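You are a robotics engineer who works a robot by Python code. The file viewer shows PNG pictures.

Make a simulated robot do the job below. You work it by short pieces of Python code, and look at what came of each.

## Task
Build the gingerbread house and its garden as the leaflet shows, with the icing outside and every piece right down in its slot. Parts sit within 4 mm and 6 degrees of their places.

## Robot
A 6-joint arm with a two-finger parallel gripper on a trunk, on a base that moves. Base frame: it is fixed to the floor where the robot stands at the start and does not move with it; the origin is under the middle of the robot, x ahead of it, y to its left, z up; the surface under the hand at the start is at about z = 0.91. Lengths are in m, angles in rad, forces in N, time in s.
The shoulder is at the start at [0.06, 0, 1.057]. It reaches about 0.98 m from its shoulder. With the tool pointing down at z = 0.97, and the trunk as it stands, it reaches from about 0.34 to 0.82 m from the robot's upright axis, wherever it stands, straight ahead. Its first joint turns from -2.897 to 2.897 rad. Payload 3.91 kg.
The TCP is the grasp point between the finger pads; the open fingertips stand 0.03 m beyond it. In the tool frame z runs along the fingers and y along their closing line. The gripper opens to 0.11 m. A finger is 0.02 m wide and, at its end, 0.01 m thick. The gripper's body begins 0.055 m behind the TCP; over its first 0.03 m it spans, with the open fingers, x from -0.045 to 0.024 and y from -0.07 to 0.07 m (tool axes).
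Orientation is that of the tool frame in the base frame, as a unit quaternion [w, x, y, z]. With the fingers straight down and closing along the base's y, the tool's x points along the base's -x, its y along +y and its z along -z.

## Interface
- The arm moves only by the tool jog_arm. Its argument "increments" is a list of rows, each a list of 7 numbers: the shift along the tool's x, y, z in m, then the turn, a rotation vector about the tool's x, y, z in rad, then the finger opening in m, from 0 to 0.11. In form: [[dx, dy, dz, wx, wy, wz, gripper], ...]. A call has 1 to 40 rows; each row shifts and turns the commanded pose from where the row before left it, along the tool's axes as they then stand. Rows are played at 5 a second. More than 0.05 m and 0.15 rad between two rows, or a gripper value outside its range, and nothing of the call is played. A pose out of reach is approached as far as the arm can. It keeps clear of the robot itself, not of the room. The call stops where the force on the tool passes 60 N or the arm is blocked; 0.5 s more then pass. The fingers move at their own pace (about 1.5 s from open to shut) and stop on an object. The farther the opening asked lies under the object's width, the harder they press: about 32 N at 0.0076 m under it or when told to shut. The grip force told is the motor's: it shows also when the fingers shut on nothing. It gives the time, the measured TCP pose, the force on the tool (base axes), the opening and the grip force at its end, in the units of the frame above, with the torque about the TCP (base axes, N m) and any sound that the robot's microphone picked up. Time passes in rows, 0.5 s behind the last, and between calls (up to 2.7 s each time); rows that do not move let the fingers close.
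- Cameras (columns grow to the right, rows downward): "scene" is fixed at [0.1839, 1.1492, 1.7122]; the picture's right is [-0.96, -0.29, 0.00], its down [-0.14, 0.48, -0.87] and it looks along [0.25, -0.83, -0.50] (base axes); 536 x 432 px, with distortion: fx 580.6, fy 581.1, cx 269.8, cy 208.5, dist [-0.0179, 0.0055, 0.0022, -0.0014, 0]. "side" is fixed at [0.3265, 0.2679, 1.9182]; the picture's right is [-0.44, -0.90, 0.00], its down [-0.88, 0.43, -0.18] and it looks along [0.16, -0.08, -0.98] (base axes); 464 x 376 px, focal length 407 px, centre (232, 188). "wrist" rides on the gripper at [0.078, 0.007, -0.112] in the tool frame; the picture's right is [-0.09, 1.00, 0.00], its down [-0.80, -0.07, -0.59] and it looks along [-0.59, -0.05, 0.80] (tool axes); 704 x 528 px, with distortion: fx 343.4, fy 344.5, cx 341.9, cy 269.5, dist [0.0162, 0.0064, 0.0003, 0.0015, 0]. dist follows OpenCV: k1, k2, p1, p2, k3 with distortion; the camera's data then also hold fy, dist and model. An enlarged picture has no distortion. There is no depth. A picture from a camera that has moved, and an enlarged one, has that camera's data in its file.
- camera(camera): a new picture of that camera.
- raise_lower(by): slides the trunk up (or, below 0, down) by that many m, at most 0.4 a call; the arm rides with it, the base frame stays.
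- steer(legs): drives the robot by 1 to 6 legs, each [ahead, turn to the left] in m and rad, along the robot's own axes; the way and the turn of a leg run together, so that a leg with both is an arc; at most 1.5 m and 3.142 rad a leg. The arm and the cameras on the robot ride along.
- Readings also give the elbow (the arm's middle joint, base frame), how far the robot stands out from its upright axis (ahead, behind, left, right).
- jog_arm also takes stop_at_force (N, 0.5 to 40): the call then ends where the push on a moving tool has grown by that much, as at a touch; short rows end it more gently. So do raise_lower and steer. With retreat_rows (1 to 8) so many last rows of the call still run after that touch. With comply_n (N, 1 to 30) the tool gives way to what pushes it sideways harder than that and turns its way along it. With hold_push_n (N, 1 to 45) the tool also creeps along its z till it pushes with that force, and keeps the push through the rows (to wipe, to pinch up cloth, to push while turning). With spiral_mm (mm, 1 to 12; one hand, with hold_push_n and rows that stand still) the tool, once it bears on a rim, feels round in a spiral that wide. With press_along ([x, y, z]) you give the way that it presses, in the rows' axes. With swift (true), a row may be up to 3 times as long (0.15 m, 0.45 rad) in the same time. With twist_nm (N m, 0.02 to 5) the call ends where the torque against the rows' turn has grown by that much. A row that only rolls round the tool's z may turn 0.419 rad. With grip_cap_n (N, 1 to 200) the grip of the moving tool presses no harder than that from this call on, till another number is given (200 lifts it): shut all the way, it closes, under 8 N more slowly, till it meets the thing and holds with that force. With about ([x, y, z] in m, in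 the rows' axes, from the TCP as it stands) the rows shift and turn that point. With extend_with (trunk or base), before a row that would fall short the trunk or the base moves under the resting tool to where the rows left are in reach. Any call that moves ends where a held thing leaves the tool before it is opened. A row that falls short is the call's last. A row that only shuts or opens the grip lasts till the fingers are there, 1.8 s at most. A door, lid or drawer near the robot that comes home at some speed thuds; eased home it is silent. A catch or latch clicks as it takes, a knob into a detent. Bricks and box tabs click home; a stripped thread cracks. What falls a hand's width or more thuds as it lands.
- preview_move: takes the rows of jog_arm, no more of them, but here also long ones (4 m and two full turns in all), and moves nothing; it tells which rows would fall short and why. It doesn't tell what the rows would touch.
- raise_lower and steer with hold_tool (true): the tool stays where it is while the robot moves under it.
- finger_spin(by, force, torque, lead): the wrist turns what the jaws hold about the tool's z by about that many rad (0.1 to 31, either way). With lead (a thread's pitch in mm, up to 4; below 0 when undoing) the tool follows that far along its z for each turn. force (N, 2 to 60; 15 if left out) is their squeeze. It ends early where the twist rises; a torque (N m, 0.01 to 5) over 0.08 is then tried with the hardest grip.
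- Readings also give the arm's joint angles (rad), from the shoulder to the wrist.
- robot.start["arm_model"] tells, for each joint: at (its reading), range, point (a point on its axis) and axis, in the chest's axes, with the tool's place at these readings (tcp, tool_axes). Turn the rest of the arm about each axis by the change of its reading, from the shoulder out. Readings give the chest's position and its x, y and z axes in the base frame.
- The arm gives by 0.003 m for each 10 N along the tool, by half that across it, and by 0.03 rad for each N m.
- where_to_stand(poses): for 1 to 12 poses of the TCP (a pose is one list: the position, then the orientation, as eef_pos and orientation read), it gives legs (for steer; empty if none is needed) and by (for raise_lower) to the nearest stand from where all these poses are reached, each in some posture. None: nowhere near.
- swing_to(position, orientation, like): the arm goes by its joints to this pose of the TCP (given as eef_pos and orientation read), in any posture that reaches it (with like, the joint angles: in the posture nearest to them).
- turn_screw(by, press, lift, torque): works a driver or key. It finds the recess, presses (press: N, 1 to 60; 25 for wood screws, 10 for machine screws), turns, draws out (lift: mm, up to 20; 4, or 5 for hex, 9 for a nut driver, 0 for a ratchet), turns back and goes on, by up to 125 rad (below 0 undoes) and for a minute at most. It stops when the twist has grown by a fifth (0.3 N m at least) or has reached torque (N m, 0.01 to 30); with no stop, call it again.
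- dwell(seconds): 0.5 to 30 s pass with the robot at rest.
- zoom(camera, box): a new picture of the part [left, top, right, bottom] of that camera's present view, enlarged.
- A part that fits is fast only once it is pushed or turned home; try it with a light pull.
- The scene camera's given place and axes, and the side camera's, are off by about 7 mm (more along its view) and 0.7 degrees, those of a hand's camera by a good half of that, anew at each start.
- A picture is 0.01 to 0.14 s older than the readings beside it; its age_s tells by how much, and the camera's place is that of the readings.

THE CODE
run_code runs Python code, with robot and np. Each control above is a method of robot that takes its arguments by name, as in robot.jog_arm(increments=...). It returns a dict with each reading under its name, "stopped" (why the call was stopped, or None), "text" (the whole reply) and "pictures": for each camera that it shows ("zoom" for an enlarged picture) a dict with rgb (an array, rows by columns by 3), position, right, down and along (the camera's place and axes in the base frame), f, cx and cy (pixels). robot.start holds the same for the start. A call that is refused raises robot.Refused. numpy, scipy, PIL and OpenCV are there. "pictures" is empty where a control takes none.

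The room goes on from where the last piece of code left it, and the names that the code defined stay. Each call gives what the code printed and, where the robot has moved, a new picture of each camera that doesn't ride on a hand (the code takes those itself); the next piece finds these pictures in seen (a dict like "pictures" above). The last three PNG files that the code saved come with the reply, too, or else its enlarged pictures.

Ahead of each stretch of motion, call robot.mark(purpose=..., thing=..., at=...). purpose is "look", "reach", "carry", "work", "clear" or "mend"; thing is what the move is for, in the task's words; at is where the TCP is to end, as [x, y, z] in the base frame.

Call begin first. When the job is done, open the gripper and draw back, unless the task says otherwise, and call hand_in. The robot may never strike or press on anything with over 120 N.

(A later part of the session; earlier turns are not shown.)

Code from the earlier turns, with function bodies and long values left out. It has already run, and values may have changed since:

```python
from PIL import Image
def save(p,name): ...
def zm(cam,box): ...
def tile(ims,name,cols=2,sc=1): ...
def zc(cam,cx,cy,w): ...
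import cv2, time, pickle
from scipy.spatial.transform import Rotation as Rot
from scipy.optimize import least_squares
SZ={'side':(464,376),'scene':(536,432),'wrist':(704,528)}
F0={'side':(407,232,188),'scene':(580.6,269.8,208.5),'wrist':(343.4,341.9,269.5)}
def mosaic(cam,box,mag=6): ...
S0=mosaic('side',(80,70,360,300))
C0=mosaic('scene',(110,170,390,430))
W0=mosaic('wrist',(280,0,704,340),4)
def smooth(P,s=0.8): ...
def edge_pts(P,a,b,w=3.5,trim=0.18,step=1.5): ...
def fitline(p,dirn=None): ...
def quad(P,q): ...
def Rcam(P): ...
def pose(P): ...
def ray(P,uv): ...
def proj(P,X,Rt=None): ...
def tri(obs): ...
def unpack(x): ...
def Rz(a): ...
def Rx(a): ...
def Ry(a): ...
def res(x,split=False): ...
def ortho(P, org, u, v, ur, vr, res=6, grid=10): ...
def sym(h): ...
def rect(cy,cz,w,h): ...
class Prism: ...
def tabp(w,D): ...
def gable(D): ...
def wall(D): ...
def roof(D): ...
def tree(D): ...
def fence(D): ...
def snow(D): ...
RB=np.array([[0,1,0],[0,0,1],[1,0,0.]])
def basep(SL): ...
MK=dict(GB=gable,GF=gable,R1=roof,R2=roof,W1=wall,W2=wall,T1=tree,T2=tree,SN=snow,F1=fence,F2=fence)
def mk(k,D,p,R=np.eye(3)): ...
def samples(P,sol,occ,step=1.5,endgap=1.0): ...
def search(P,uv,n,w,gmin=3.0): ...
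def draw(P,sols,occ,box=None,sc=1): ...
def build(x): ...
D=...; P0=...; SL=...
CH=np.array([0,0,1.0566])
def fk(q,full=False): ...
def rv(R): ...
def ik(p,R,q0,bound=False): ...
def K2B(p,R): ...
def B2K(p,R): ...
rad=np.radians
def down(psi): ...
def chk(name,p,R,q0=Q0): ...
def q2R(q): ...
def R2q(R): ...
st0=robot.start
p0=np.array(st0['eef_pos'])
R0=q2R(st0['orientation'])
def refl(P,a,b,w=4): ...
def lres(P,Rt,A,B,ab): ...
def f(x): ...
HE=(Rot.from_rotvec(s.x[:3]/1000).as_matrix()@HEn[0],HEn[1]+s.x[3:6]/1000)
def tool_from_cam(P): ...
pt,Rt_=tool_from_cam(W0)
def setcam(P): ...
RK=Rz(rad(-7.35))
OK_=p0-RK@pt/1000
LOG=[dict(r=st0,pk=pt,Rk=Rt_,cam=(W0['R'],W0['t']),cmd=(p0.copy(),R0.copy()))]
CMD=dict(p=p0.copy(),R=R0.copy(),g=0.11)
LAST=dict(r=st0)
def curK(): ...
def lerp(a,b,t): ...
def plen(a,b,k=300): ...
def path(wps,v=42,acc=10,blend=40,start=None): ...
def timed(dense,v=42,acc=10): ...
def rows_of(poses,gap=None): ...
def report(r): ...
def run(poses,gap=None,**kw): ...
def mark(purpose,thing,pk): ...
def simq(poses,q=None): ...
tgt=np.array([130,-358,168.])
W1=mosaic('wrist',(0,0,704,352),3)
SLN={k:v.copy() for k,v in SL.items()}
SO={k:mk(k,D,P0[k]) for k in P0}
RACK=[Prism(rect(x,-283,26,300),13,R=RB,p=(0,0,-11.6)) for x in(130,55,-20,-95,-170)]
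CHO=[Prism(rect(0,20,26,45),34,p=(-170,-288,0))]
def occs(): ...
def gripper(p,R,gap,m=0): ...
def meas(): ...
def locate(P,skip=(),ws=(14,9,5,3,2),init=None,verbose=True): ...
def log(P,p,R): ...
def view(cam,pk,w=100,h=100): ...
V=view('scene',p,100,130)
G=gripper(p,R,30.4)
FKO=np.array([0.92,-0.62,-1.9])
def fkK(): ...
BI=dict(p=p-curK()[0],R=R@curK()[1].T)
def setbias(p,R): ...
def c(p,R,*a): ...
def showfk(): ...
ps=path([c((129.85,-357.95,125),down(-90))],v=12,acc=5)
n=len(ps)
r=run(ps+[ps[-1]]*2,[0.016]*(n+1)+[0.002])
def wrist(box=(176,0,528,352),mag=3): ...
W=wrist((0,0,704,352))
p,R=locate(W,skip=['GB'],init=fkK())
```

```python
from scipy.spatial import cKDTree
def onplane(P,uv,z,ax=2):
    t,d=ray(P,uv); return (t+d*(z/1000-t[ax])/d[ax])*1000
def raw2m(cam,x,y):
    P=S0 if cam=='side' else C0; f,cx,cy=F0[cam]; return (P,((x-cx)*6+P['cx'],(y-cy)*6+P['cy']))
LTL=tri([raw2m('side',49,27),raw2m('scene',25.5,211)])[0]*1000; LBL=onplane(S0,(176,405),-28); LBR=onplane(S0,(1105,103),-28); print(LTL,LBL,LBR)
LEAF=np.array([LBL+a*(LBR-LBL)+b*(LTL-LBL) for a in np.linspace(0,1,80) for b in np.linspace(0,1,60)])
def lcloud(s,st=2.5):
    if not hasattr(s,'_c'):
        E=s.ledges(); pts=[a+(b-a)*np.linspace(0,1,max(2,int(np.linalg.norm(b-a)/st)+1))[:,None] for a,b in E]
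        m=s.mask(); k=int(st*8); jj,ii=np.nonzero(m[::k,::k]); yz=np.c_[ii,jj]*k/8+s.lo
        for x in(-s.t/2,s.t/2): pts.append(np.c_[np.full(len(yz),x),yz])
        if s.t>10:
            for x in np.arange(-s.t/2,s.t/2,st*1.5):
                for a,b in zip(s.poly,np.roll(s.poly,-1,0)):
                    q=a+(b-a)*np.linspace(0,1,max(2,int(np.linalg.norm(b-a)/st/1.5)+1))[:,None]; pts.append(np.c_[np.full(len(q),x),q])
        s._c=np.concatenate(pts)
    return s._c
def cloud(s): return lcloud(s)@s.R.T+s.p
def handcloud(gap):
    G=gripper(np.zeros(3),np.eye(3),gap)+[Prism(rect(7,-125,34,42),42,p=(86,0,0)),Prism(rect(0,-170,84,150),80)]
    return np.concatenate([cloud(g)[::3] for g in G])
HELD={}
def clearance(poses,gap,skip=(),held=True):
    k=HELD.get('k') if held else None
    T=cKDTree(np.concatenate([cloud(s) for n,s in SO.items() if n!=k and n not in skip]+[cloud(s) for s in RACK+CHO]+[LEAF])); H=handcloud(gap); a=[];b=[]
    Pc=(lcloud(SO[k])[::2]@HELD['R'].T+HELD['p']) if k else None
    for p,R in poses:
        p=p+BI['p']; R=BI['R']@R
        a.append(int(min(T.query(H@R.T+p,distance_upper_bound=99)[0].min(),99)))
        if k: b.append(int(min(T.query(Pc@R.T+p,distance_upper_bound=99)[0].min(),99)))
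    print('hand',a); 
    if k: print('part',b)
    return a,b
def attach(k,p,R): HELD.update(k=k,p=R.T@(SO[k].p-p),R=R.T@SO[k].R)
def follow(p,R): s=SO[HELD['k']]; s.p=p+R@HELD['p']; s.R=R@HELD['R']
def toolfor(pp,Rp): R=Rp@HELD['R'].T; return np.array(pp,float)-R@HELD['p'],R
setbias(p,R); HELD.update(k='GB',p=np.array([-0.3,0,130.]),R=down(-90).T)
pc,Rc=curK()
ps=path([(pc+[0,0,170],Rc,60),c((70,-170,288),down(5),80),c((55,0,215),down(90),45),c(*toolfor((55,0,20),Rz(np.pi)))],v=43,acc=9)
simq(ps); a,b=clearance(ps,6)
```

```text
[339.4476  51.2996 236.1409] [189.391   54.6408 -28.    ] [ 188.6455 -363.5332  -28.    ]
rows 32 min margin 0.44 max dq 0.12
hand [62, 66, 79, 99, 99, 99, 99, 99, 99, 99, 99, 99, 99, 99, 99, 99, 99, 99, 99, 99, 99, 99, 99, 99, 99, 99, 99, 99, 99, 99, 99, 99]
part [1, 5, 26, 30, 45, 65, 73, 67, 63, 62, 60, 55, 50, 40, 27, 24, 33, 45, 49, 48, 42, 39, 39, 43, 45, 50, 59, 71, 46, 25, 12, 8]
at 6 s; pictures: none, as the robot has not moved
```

```python
mark('carry','back gable',(55,0,130))
r=run(ps); showfk(); follow(*fkK())
W=wrist((0,0,704,352)); p,R=locate(W,skip=['GB'],init=fkK()); follow(p,R)
V=view('scene',(55,0,80),120,130); G=gripper(p,R,5.4)
Image.fromarray(draw(W,SO.values(),occs()+G,(0,0,1500,1056))).save('a.png'); Image.fromarray(draw(V,G+[SO['GB'],SO['base']],G+occs(),None,1.8)).save('b.png')
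```

```text
t 13.3 stop None | K [ 54.6  -1.1 150.1] d [-0.5  0.2  1. ] dR [ 0.01  0.06 -0.12] F [ 0.4 -0.1 -1.1] T [0.01 0.   0.02] gap 0.0052 32.2 q [-0.6   0.73  0.    1.04 -0.01  1.37 -0.84] chest [-0.0003, -0.0007, 1.0566]
  fk [ 54.93  -1.22 148.55] -cmd [-0.16  0.02 -0.5 ] [ 0.09 -0.09 -0.04]
tool K [ 55.27  -2.12 147.85] -cmd [ 0.19 -0.87 -1.2 ] [ 0.08 -0.03 -0.16] -meas [ 0.72 -1.04 -2.23] [ 0.07 -0.09 -0.04] n 788 med 0.31
at 13 s; pictures: scene, side, a.png, b.png
```

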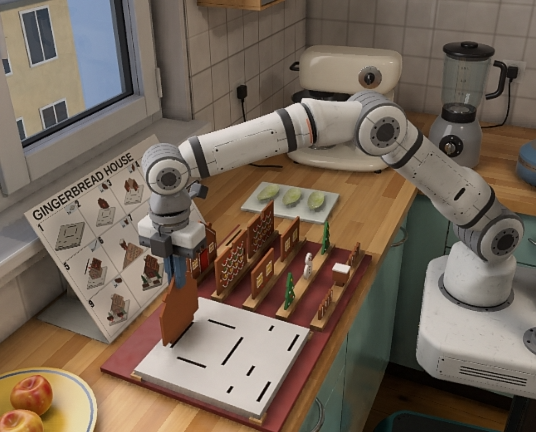

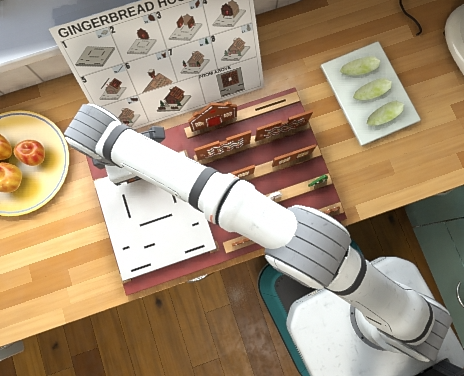

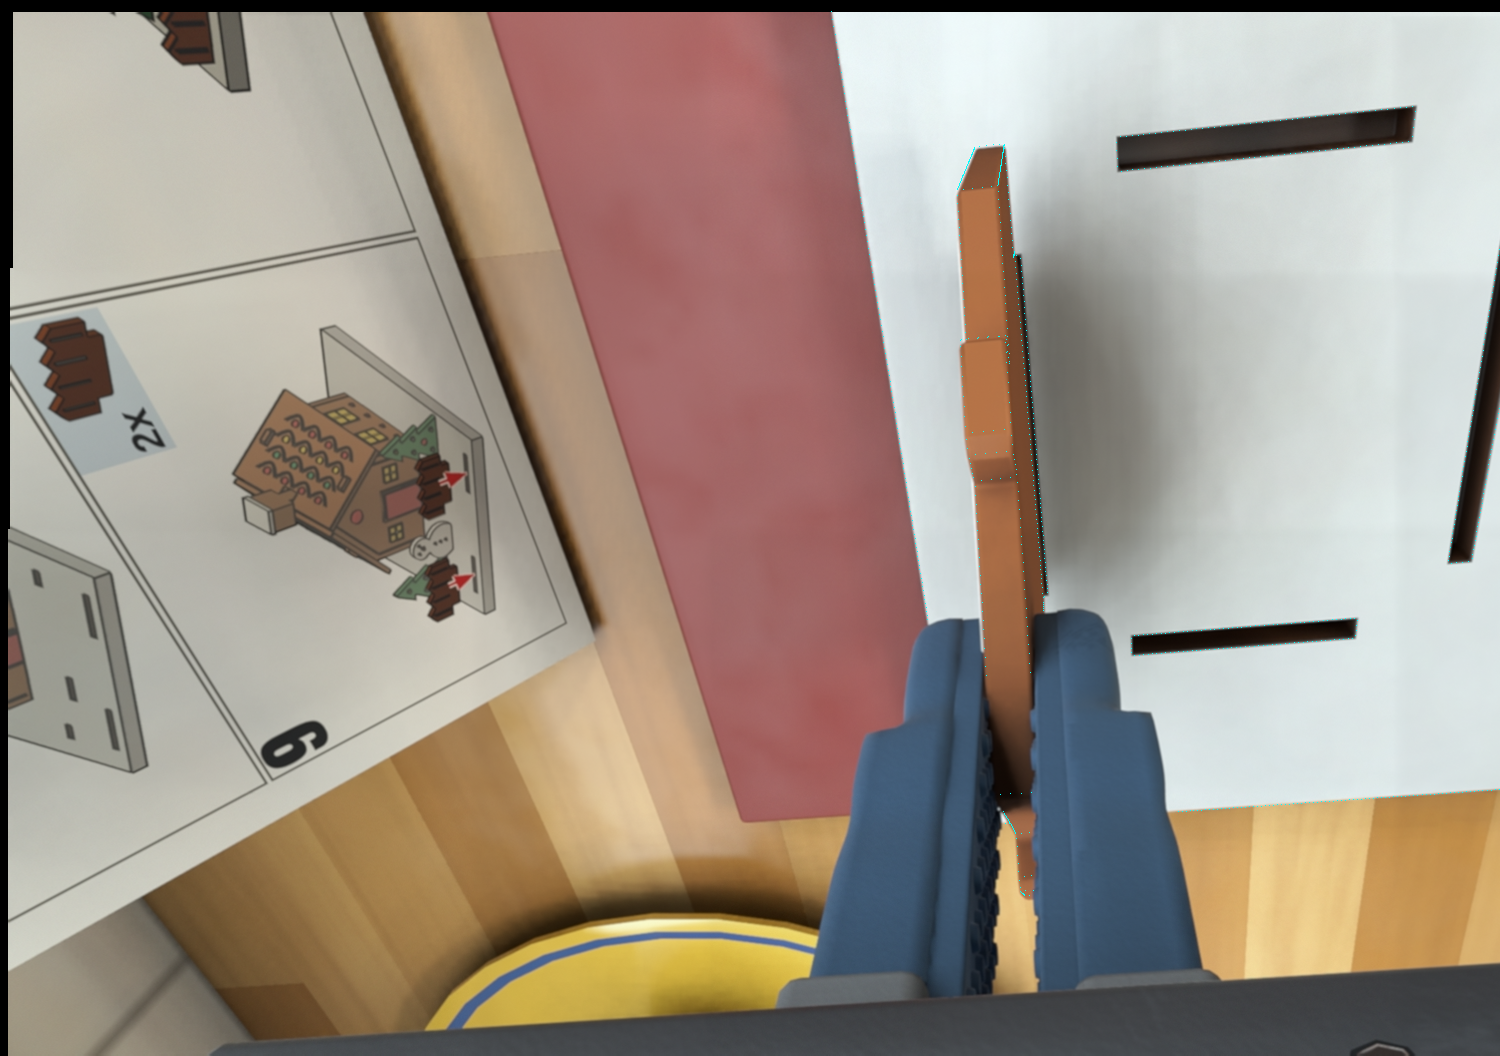

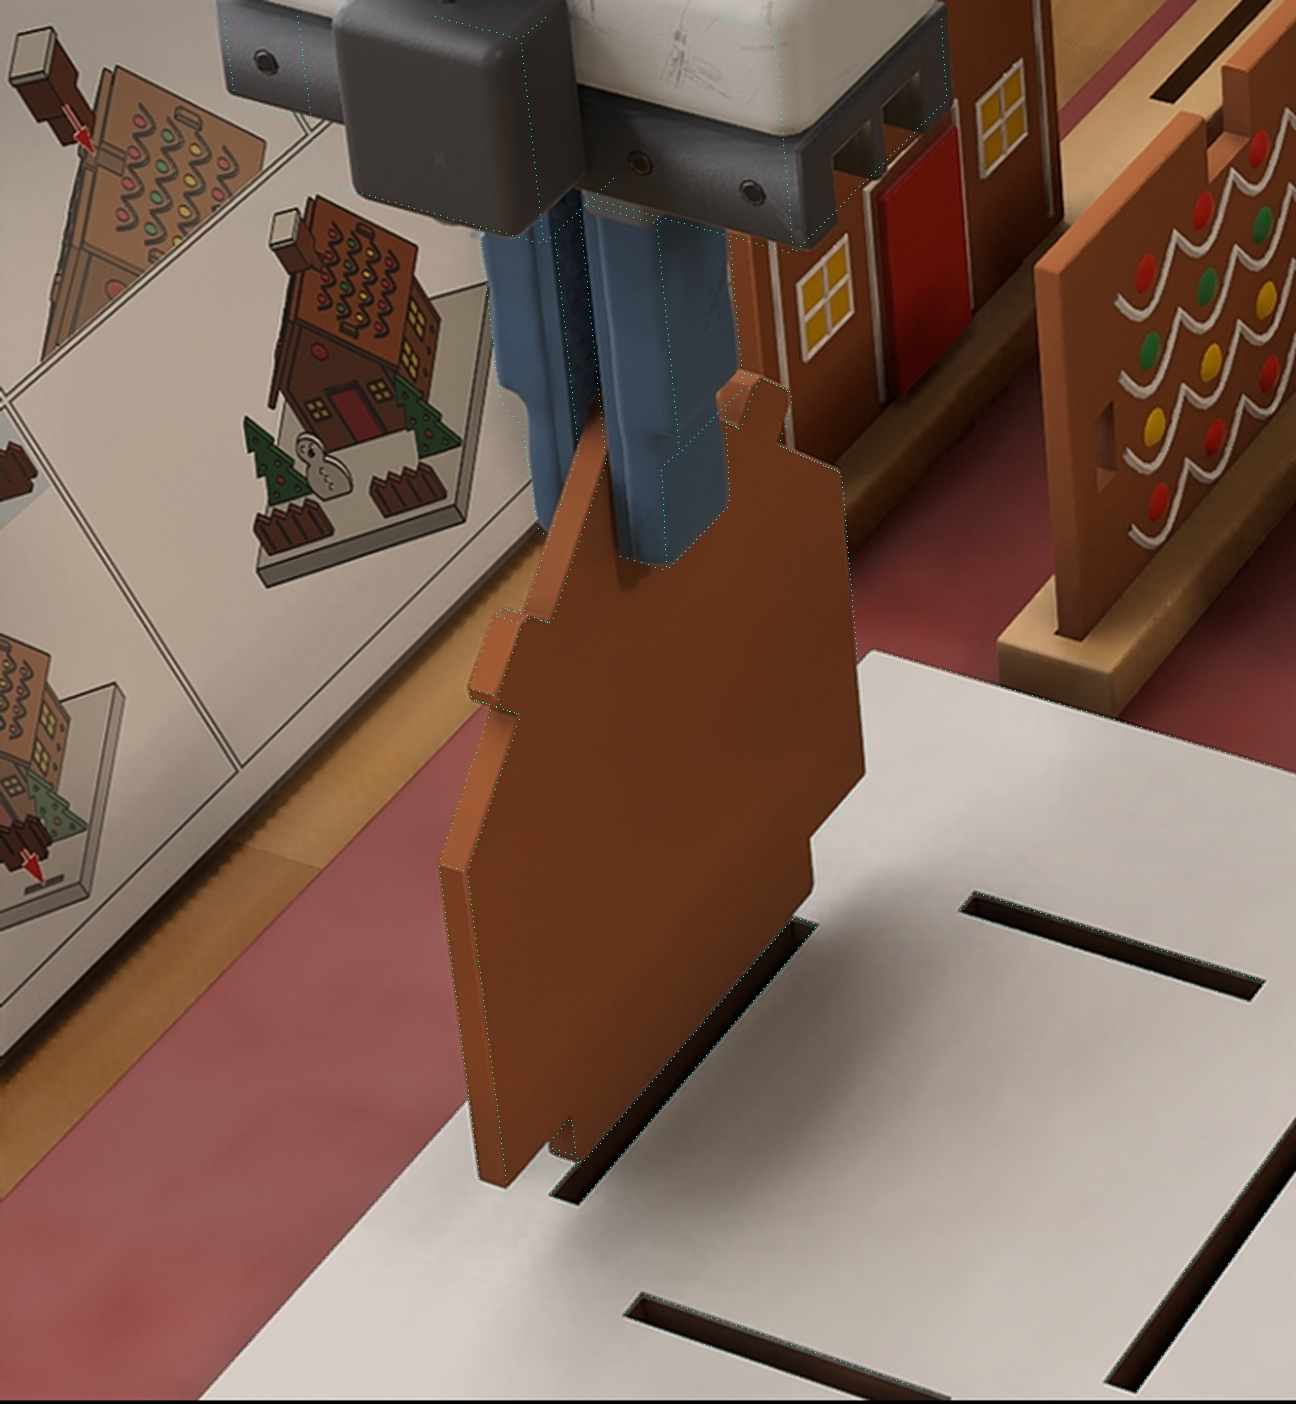

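```python
def fitpart(k,views,G=(),keys=(),ws=(5,3,2,1.5),verbose=True,prior=(2,.015)):
    s0=SO[k]; pi,Ri=s0.p.copy(),s0.R.copy()
    for w in ws:
        s_=SO[k]; occ=occs()+list(G); M=[]
        for P in views:
            idx,ts,uv,n=samples(P,s_,occ,1.0,0.8); m,ok=search(P,uv,n,w*(1.6 if P['cam']=='wrist' else 1),1.5); M.append((P,idx[ok],ts[ok],m[ok],n[ok]))
        E0=s_.ledges()
        def f(x):
            R2=Rot.from_rotvec(x[3:6]/100).as_matrix()@s_.R
            E=MK[k]({**D,**{q:D[q]+v for q,v in zip(keys,x[6:])}}).ledges() if keys else E0
            E=E@R2.T+s_.p+x[:3]
            r=[((proj(P,(E[i,0]*(1-t[:,None])+E[i,1]*t[:,None])/1000)-m)*n).sum(1)*(0.6 if P['cam']=='wrist' else 1) for P,i,t,m,n in M]
            return np.r_[np.concatenate(r),(s_.p+x[:3]-pi)/prior[0],rv(R2@Ri.T)/prior[1],x[6:]*.2]
        s=least_squares(f,np.zeros(6+len(keys)),loss='cauchy',f_scale=max(0.4,w/4))
        for q,v in zip(keys,s.x[6:]): D[q]+=v
        SO[k]=mk(k,D,s_.p+s.x[:3],Rot.from_rotvec(s.x[3:6]/100).as_matrix()@s_.R)
    if verbose: print(k,SO[k].p.round(2),'n',[len(m[1]) for m in M],'med %.2f'%np.median(np.abs(s.fun)),{q:round(D[q],2) for q in keys},end=' ')
    if verbose and k in GOAL: print('err',(SO[k].p-GOAL[k][0]).round(2),np.degrees(rv(SO[k].R@GOAL[k][1].T)).round(2))
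    return SO[k].p.copy(),SO[k].R.copy()
I3=np.eye(3)
GOAL=dict(GB=((55,0,0),Rz(np.pi)),GF=((-55,0,0),I3),W1=((0,57,0),Rz(-np.pi/2)),W2=((0,-57,0),Rz(np.pi/2)),T1=((-95,86,0),I3),T2=((-95,-86,0),I3),SN=((-108,32,0),I3),F1=((-150,66,0),I3),F2=((-150,-66,0),I3))
GOAL={k:(np.array(a,float),b) for k,(a,b) in GOAL.items()}
log(W,p,R); G2=gripper(p,R,5.4,1.5); D['tv']=3
fitpart('GB',[V],G2); fitpart('GB',[W],G2); fitpart('GB',[V,W],G2,('tab','tc','tv'))
attach('GB',p,R); print(HELD['p'],np.degrees(rv(HELD['R']@down(-90))))
u=proj(V,np.array([55,0,5])/1000)
Image.fromarray(draw(V,[SO['GB'],SO['base']],G+occs(),(u[0]-130,u[1]-130,u[0]+130,u[1]+130),5)).save('b.png')
```

```text
GB [53.56  1.05 21.7 ] n [569] med 0.17 {} err [-1.44  1.05 21.7 ] [-0.4  -0.3   0.18]
GB [54.29  4.27 26.61] n [255] med 0.17 {} err [-0.71  4.27 26.61] [ 2.03 -0.73 -0.17]
GB [54.23  1.93 24.85] n [293, 241] med 0.36 {'tab': np.float64(11.08), 'tc': np.float64(-0.18), 'tv': np.float64(-0.23)} err [-0.77  1.93 24.85] [ 1.14 -1.   -0.08]
[ -4.5637   1.6196 122.9669] [ 0.7305 -1.38    0.0117]
at 13 s; pictures: b.png
```

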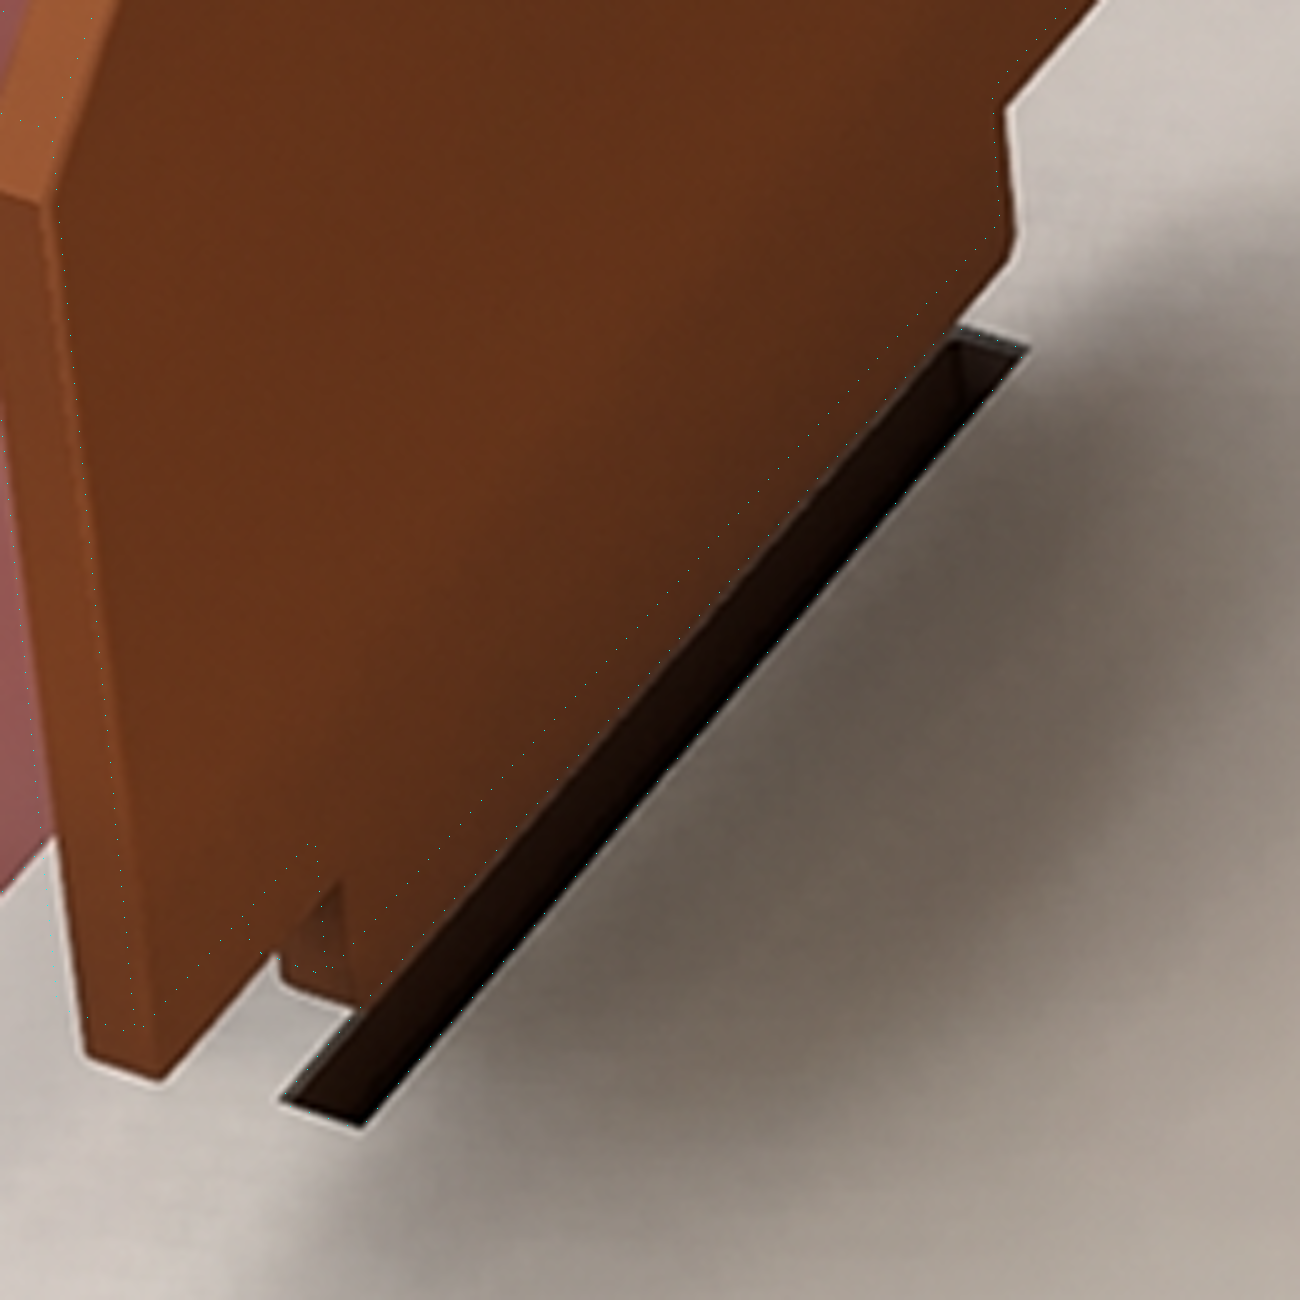

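```python
D.update(tab=12,tc=1.5,tv=3); SO['GB']=mk('GB',D,(0,0,0)); HELD.update(k='GB',p=np.array([-0.3,0,130.]),R=down(-90).T); follow(p,R); print(SO['GB'].p)
fitpart('GB',[V,W],G2,ws=(3,2)); fitpart('GB',[V,W],G2,('tab',),ws=(2,1.5,1.5))
attach('GB',p,R); print(HELD['p'],np.degrees(rv(HELD['R']@down(-90))))
def draw(P,sols,occ,box=None,sc=1):
    im=np.asarray(P['rgb']).astype('uint8'); l,t=0,0
    if box is not None:
        l,t,r_,b=[int(max(v,0)) for v in box]; im=im[t:b,l:r_]
    im=cv2.resize(im,None,fx=sc,fy=sc,interpolation=cv2.INTER_CUBIC) if sc!=1 else im.copy()
    for s_ in sols:
        _,_,uv,_=samples(P,s_,occ,1.2,0.2)
        for u in np.round((uv-[l,t]+.5)*sc-.5).astype(int):
            if 0<=u[0]<im.shape[1] and 0<=u[1]<im.shape[0]:
                if sc>2: cv2.circle(im,(int(u[0]),int(u[1])),1,(0,255,255),-1)
                else: im[u[1],u[0]]=(0,255,255)
    return im
Image.fromarray(draw(V,[SO['GB'],SO['base']],G+occs(),(u[0]-130,u[1]-130,u[0]+130,u[1]+130),5)).save('b.png')
Lg=LOG[2]; print('in hand at pick',Lg['Rk'].T@(P0['GB']-Lg['pk']))
```

```text
[55.8807 -2.3688 17.8471]
GB [55.63 -1.81 18.45] n [555, 434] med 0.18 {} err [ 0.63 -1.81 18.45] [-0.16 -0.1   0.01]
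GB [55.61 -1.76 18.3 ] n [552, 430] med 0.18 {'tab': np.float64(11.79)} err [ 0.61 -1.76 18.3 ] [-0.12 -0.07  0.01]
[ -0.9104   0.2708 129.5473] [-0.1939 -0.1198 -0.0829]
in hand at pick [ -0.6112   0.0728 129.9999]
at 13 s; pictures: b.png
```

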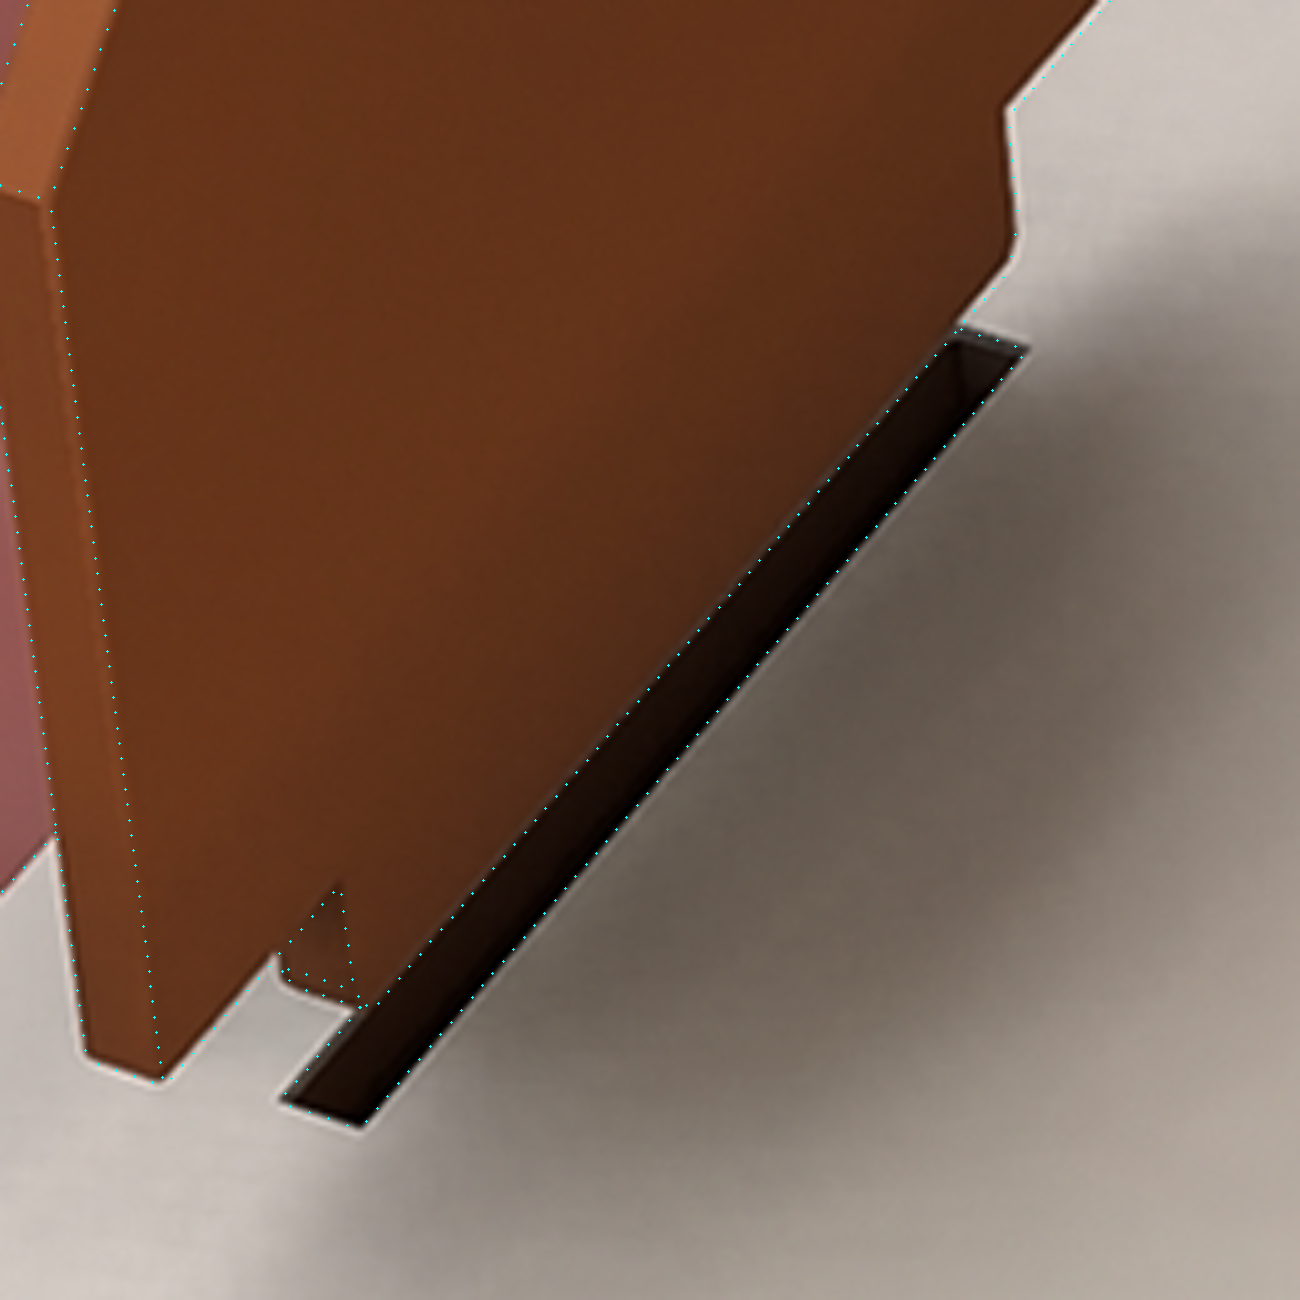

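```python
D['tab']=12
setbias(p,R)
def insert(k,z1=14,zend=-1.0,F=4):
    g,Rg=GOAL[k]
    ps=path([c(*toolfor(g+[0,0,z1],Rg),1),c(*toolfor(g+[0,0,zend],Rg))],v=2.2,acc=2)
    r=run(ps,stop_at_force=F); showfk(); return r
def check(k,gap=5.4,box=(0,0,704,352),ctr=None,side=False,sz=(120,130),ws=(4,3,2,1.5)):
    global W,V,p,R,G
    follow(*fkK()); W=wrist(box); p,R=locate(W,skip=[k],init=fkK()); log(W,p,R); follow(p,R)
    ctr=cloud(SO[k]).mean(0) if ctr is None else ctr
    V=view('scene',ctr,*sz); vs=[V,W]+([view('side',ctr,77,62)] if side else [])
    G=gripper(p,R,gap); fitpart(k,vs,gripper(p,R,gap,1.5),ws=ws); attach(k,p,R); setbias(p,R)
    print('  in hand',HELD['p'].round(2))
    Image.fromarray(draw(W,SO.values(),occs()+G,(400,0,1700,1056))).save('a.png'); Image.fromarray(draw(V,[SO[k],SO['base']],G+occs(),None,1.7)).save('b.png')
    if side: Image.fromarray(draw(vs[2],[SO[k],SO['base']],G+occs(),None,2)).save('c.png')
    return vs
r=insert('GB'); _=check('GB')
```

```text
t 15.5 stop None | K [ 53.9   3.1 132.1] d [-0.7  2.8  2.3] dR [-0.04  0.07 -0.11] F [-0.5 -0.4  1.5] T [0.06 0.01 0.02] gap 0.0052 32.0 q [-0.6   0.74  0.    1.07 -0.01  1.34 -0.84] chest [-0.0004, -0.0007, 1.0566]
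  fk [ 55.05   0.7  130.21] -cmd [0.42 0.47 0.47] [-0.06 -0.12 -0.02]
tool K [ 54.78   0.28 129.83] -cmd [0.14 0.05 0.08] [-0.07 -0.03 -0.18] -meas [ 0.86 -2.8  -2.24] [-0.03 -0.1  -0.07] n 734 med 0.33
GB [54.94  0.63  0.5 ] n [460, 429] med 0.22 {} err [-0.06  0.63  0.5 ] [-0.18 -0.01  0.02]
  in hand [ -0.96   0.29 129.33]
at 16 s; pictures: scene, side, a.png, b.png
```

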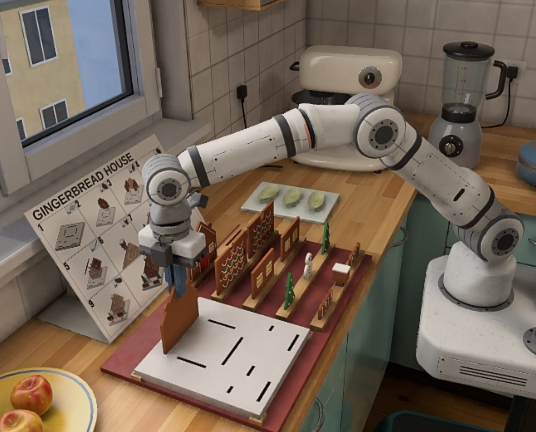

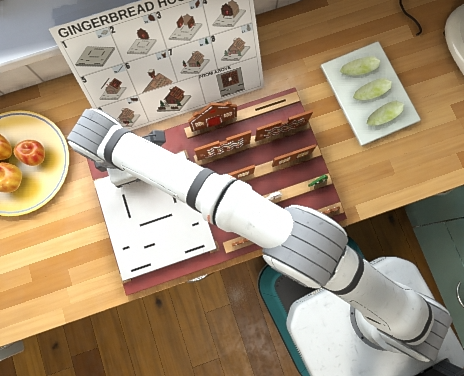

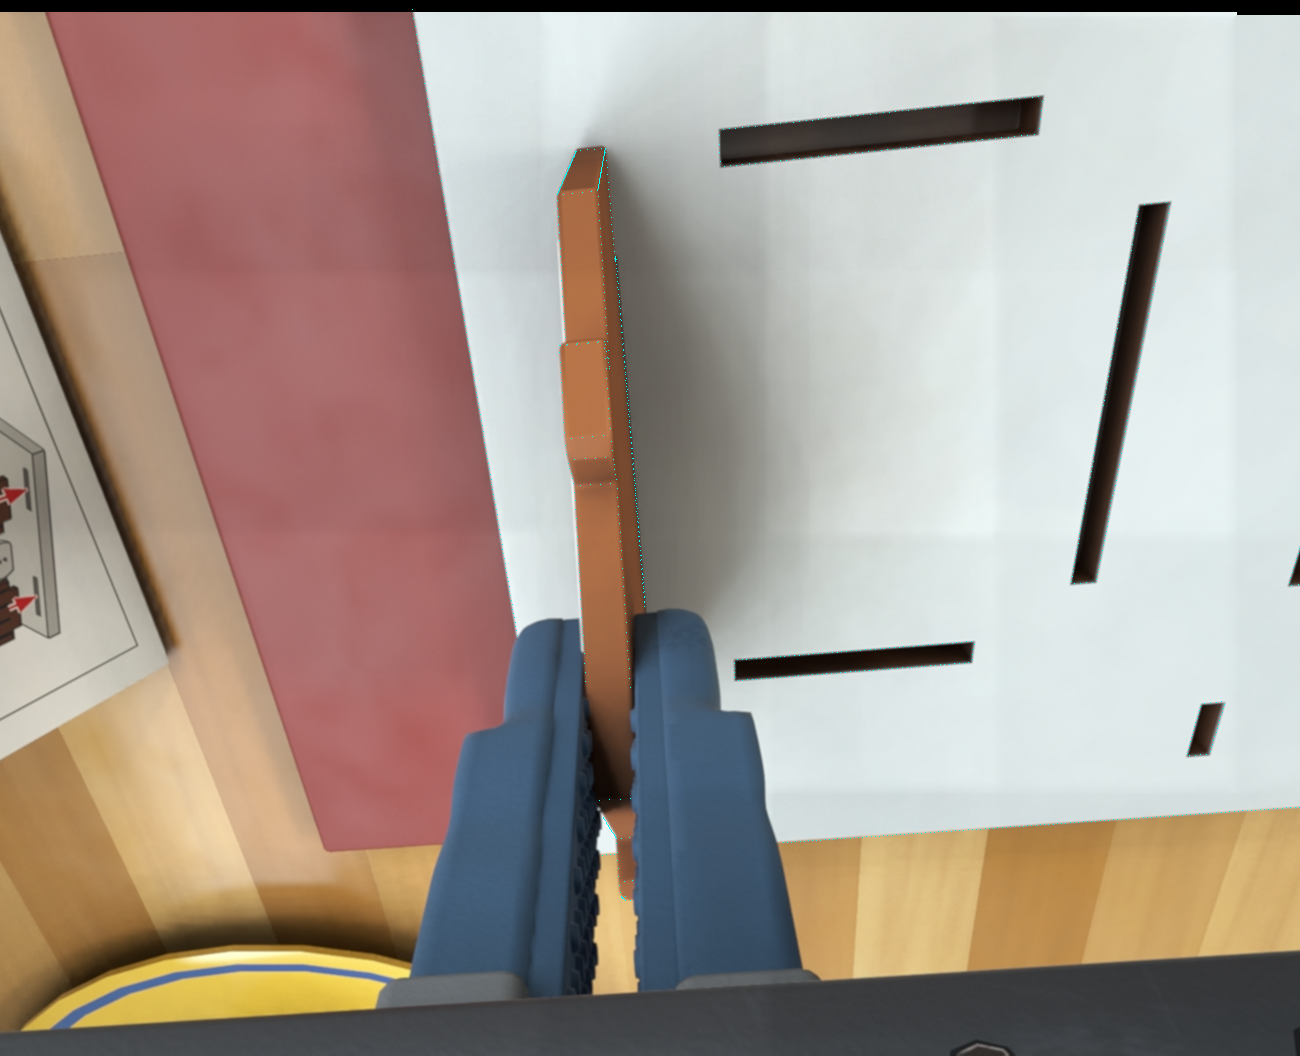

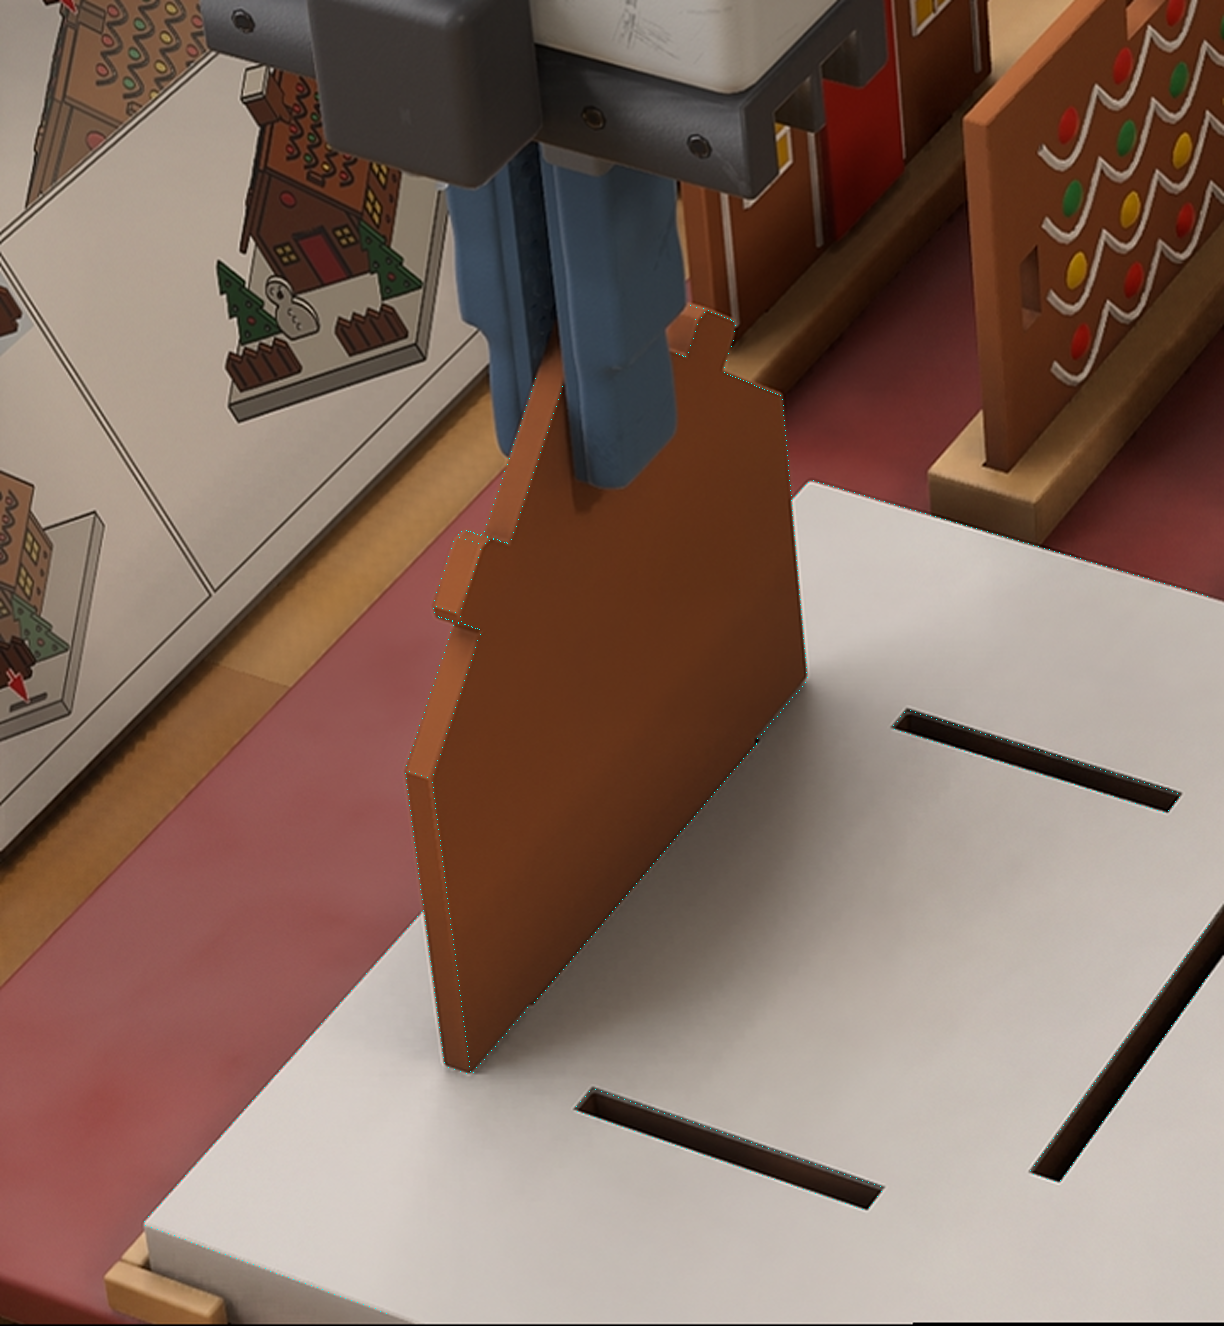

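```python
def release(thing,up,gap=0.022):
    pc,Rc=curK(); mark('clear',thing,pc+np.array(up)); r=run([(pc,Rc)],gap); HELD.clear(); return r
release('back gable',[0,0,50])
BI.update(p=np.zeros(3),R=I3); pc,Rc=curK()
ps=path([(pc+[0,0,62],Rc,25),c((-20,-207.9,150),down(90),50),c((-20,-207.9,70),down(90))],v=43,acc=9)
simq(ps); a,_=clearance(ps,22)
assert min(a)>=7 and LAST['r']['finger_gap']>0.018
mark('reach','side wall',(-20,-208,70)); r=run(ps); showfk()
W=wrist((0,0,704,352)); p,R=locate(W,init=fkK()); log(W,p,R); setbias(p,R)
Image.fromarray(draw(W,SO.values(),occs()+gripper(p,R,22),(400,0,1700,1056))).save('a.png')
```

```text
t 16.3 stop None | K [ 54.    3.  131.7] d [-0.6  2.8  1.9] dR [ 0.05 -0.01 -0.11] F [ 0.1 -0.8 -0.2] T [0.01 0.   0.01] gap 0.022 0.0 q [-0.6   0.74  0.    1.07 -0.    1.33 -0.84] chest [-0.0004, -0.0006, 1.0566]
rows 13 min margin 0.57 max dq 0.19
hand [7, 7, 11, 29, 45, 58, 58, 58, 43, 17, 8, 8, 8]
t 19.4 stop None | K [ -21.4 -207.    72.3] d [-1.4  0.9  2.3] dR [-0.25  0.07 -0.03] F [-0.3  0.1  0.3] T [ 0.03  0.02 -0.02] gap 0.022 0.2 q [-0.38  0.35  0.    1.9  -0.    0.9  -1.06] chest [-0.0005, -0.0007, 1.0566]
  fk [ -19.6  -209.33   70.82] -cmd [ 0.4  -1.43  0.82] [-0.21  0.1  -0.09]
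tool K [ -20.48 -209.27   71.13] -cmd [-0.48 -1.37  1.13] [-0.37 -0.02 -0.06] -meas [ 0.95 -2.28 -1.15] [-0.13 -0.09 -0.03] n 872 med 0.56
at 19 s; pictures: scene, side, a.png
```

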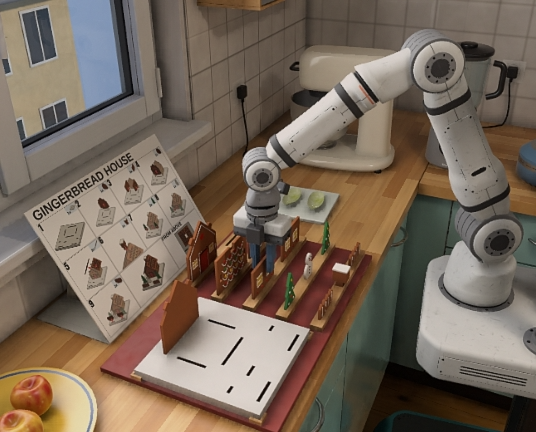

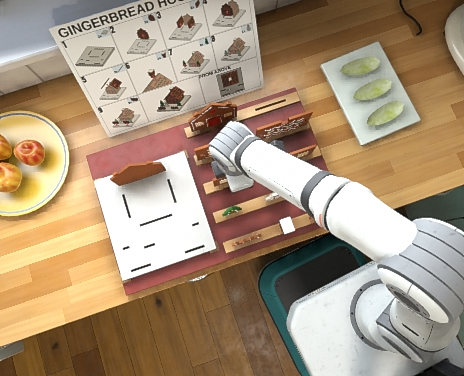

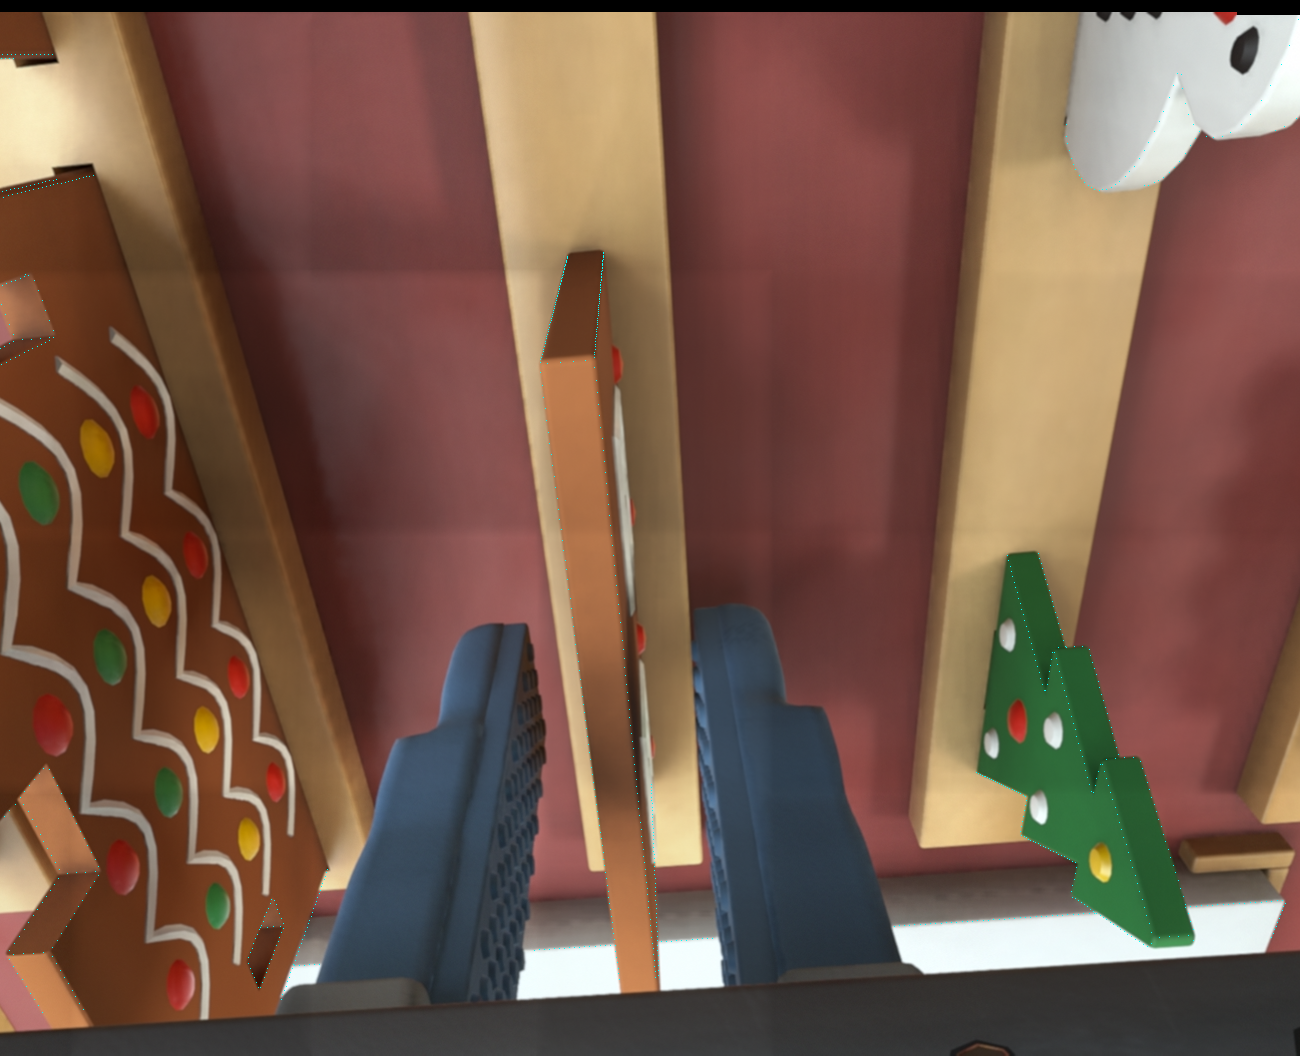

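```python
def grip(k,Rnom):
    global p,R
    r=run([curK()],0.0); attach(k,p,R)
    # the part squares itself to the pads
    e=rv(HELD['R']@Rnom); HELD['R']=Ry(e[1])@Rnom.T; HELD['p'][1]=0.28
    print('  in hand',HELD['p'].round(2),np.degrees(e).round(2)); assert 0.004<r['finger_gap']<0.0065
grip('W1',down(90)); BI.update(p=np.zeros(3),R=I3); pc,Rc=curK()
ps=path([(pc+[0,0,55],Rc,32),c((-28,-40,128),down(22),60),c((-18,57,120),down(0),25),c(*toolfor((-4,57,19),GOAL['W1'][1]))],v=43,acc=8); ps.append(ps[-1])
simq(ps); a,b=clearance(ps,6)
assert min(a)>=12 and min(b[3:-5])>=10
mark('carry','side wall',(0,57,76)); r=run(ps); showfk(); _=check('W1')
```

```text
t 20.1 stop None | K [ -21.2 -207.    72.1] d [-1.2  0.9  2.1] dR [-0.25  0.07 -0.03] F [ 0.1  0.3 -0.3] T [0.04 0.01 0.03] gap 0.0051 31.9 q [-0.38  0.35  0.    1.9  -0.    0.9  -1.06] chest [-0.0004, -0.0007, 1.0566]
  in hand [-1.87  0.28 76.49] [-0.02 -0.37 -0.06]
rows 19 min margin 0.67 max dq 0.17
hand [48, 54, 57, 60, 60, 60, 60, 64, 72, 72, 67, 64, 63, 60, 60, 52, 42, 38, 38]
part [1, 2, 21, 40, 41, 40, 37, 37, 38, 35, 32, 29, 25, 21, 18, 12, 7, 5, 5]
t 24.1 stop None | K [-4.8 55.9 97.5] d [ 0.5 -0.8  2. ] dR [-0.13 -0.15 -0.22] F [-1.5 -0.3 -0.8] T [ 0.01 -0.01  0.  ] gap 0.0048 31.9 q [-0.72  0.75  0.    1.14  0.    1.26  0.85] chest [-0.0005, -0.0007, 1.0566]
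  fk [-4.6  55.65 96.6 ] -cmd [ 0.76 -1.07  1.1 ] [-0.03 -0.12 -0.09]
tool K [-4.67 55.65 96.83] -cmd [ 0.69 -1.07  1.33] [-0.21  0.1  -0.2 ] -meas [ 0.15 -0.25 -0.64] [-0.08  0.26  0.02] n 669 med 0.34
W1 [-3.97 55.59 21.08] n [441, 221] med 0.20 {} err [-3.97 -1.41 21.08] [-0.36 -0.14  0.  ]
  in hand [-1.33  0.23 75.74]
at 24 s; pictures: scene, side, a.png, b.png
```

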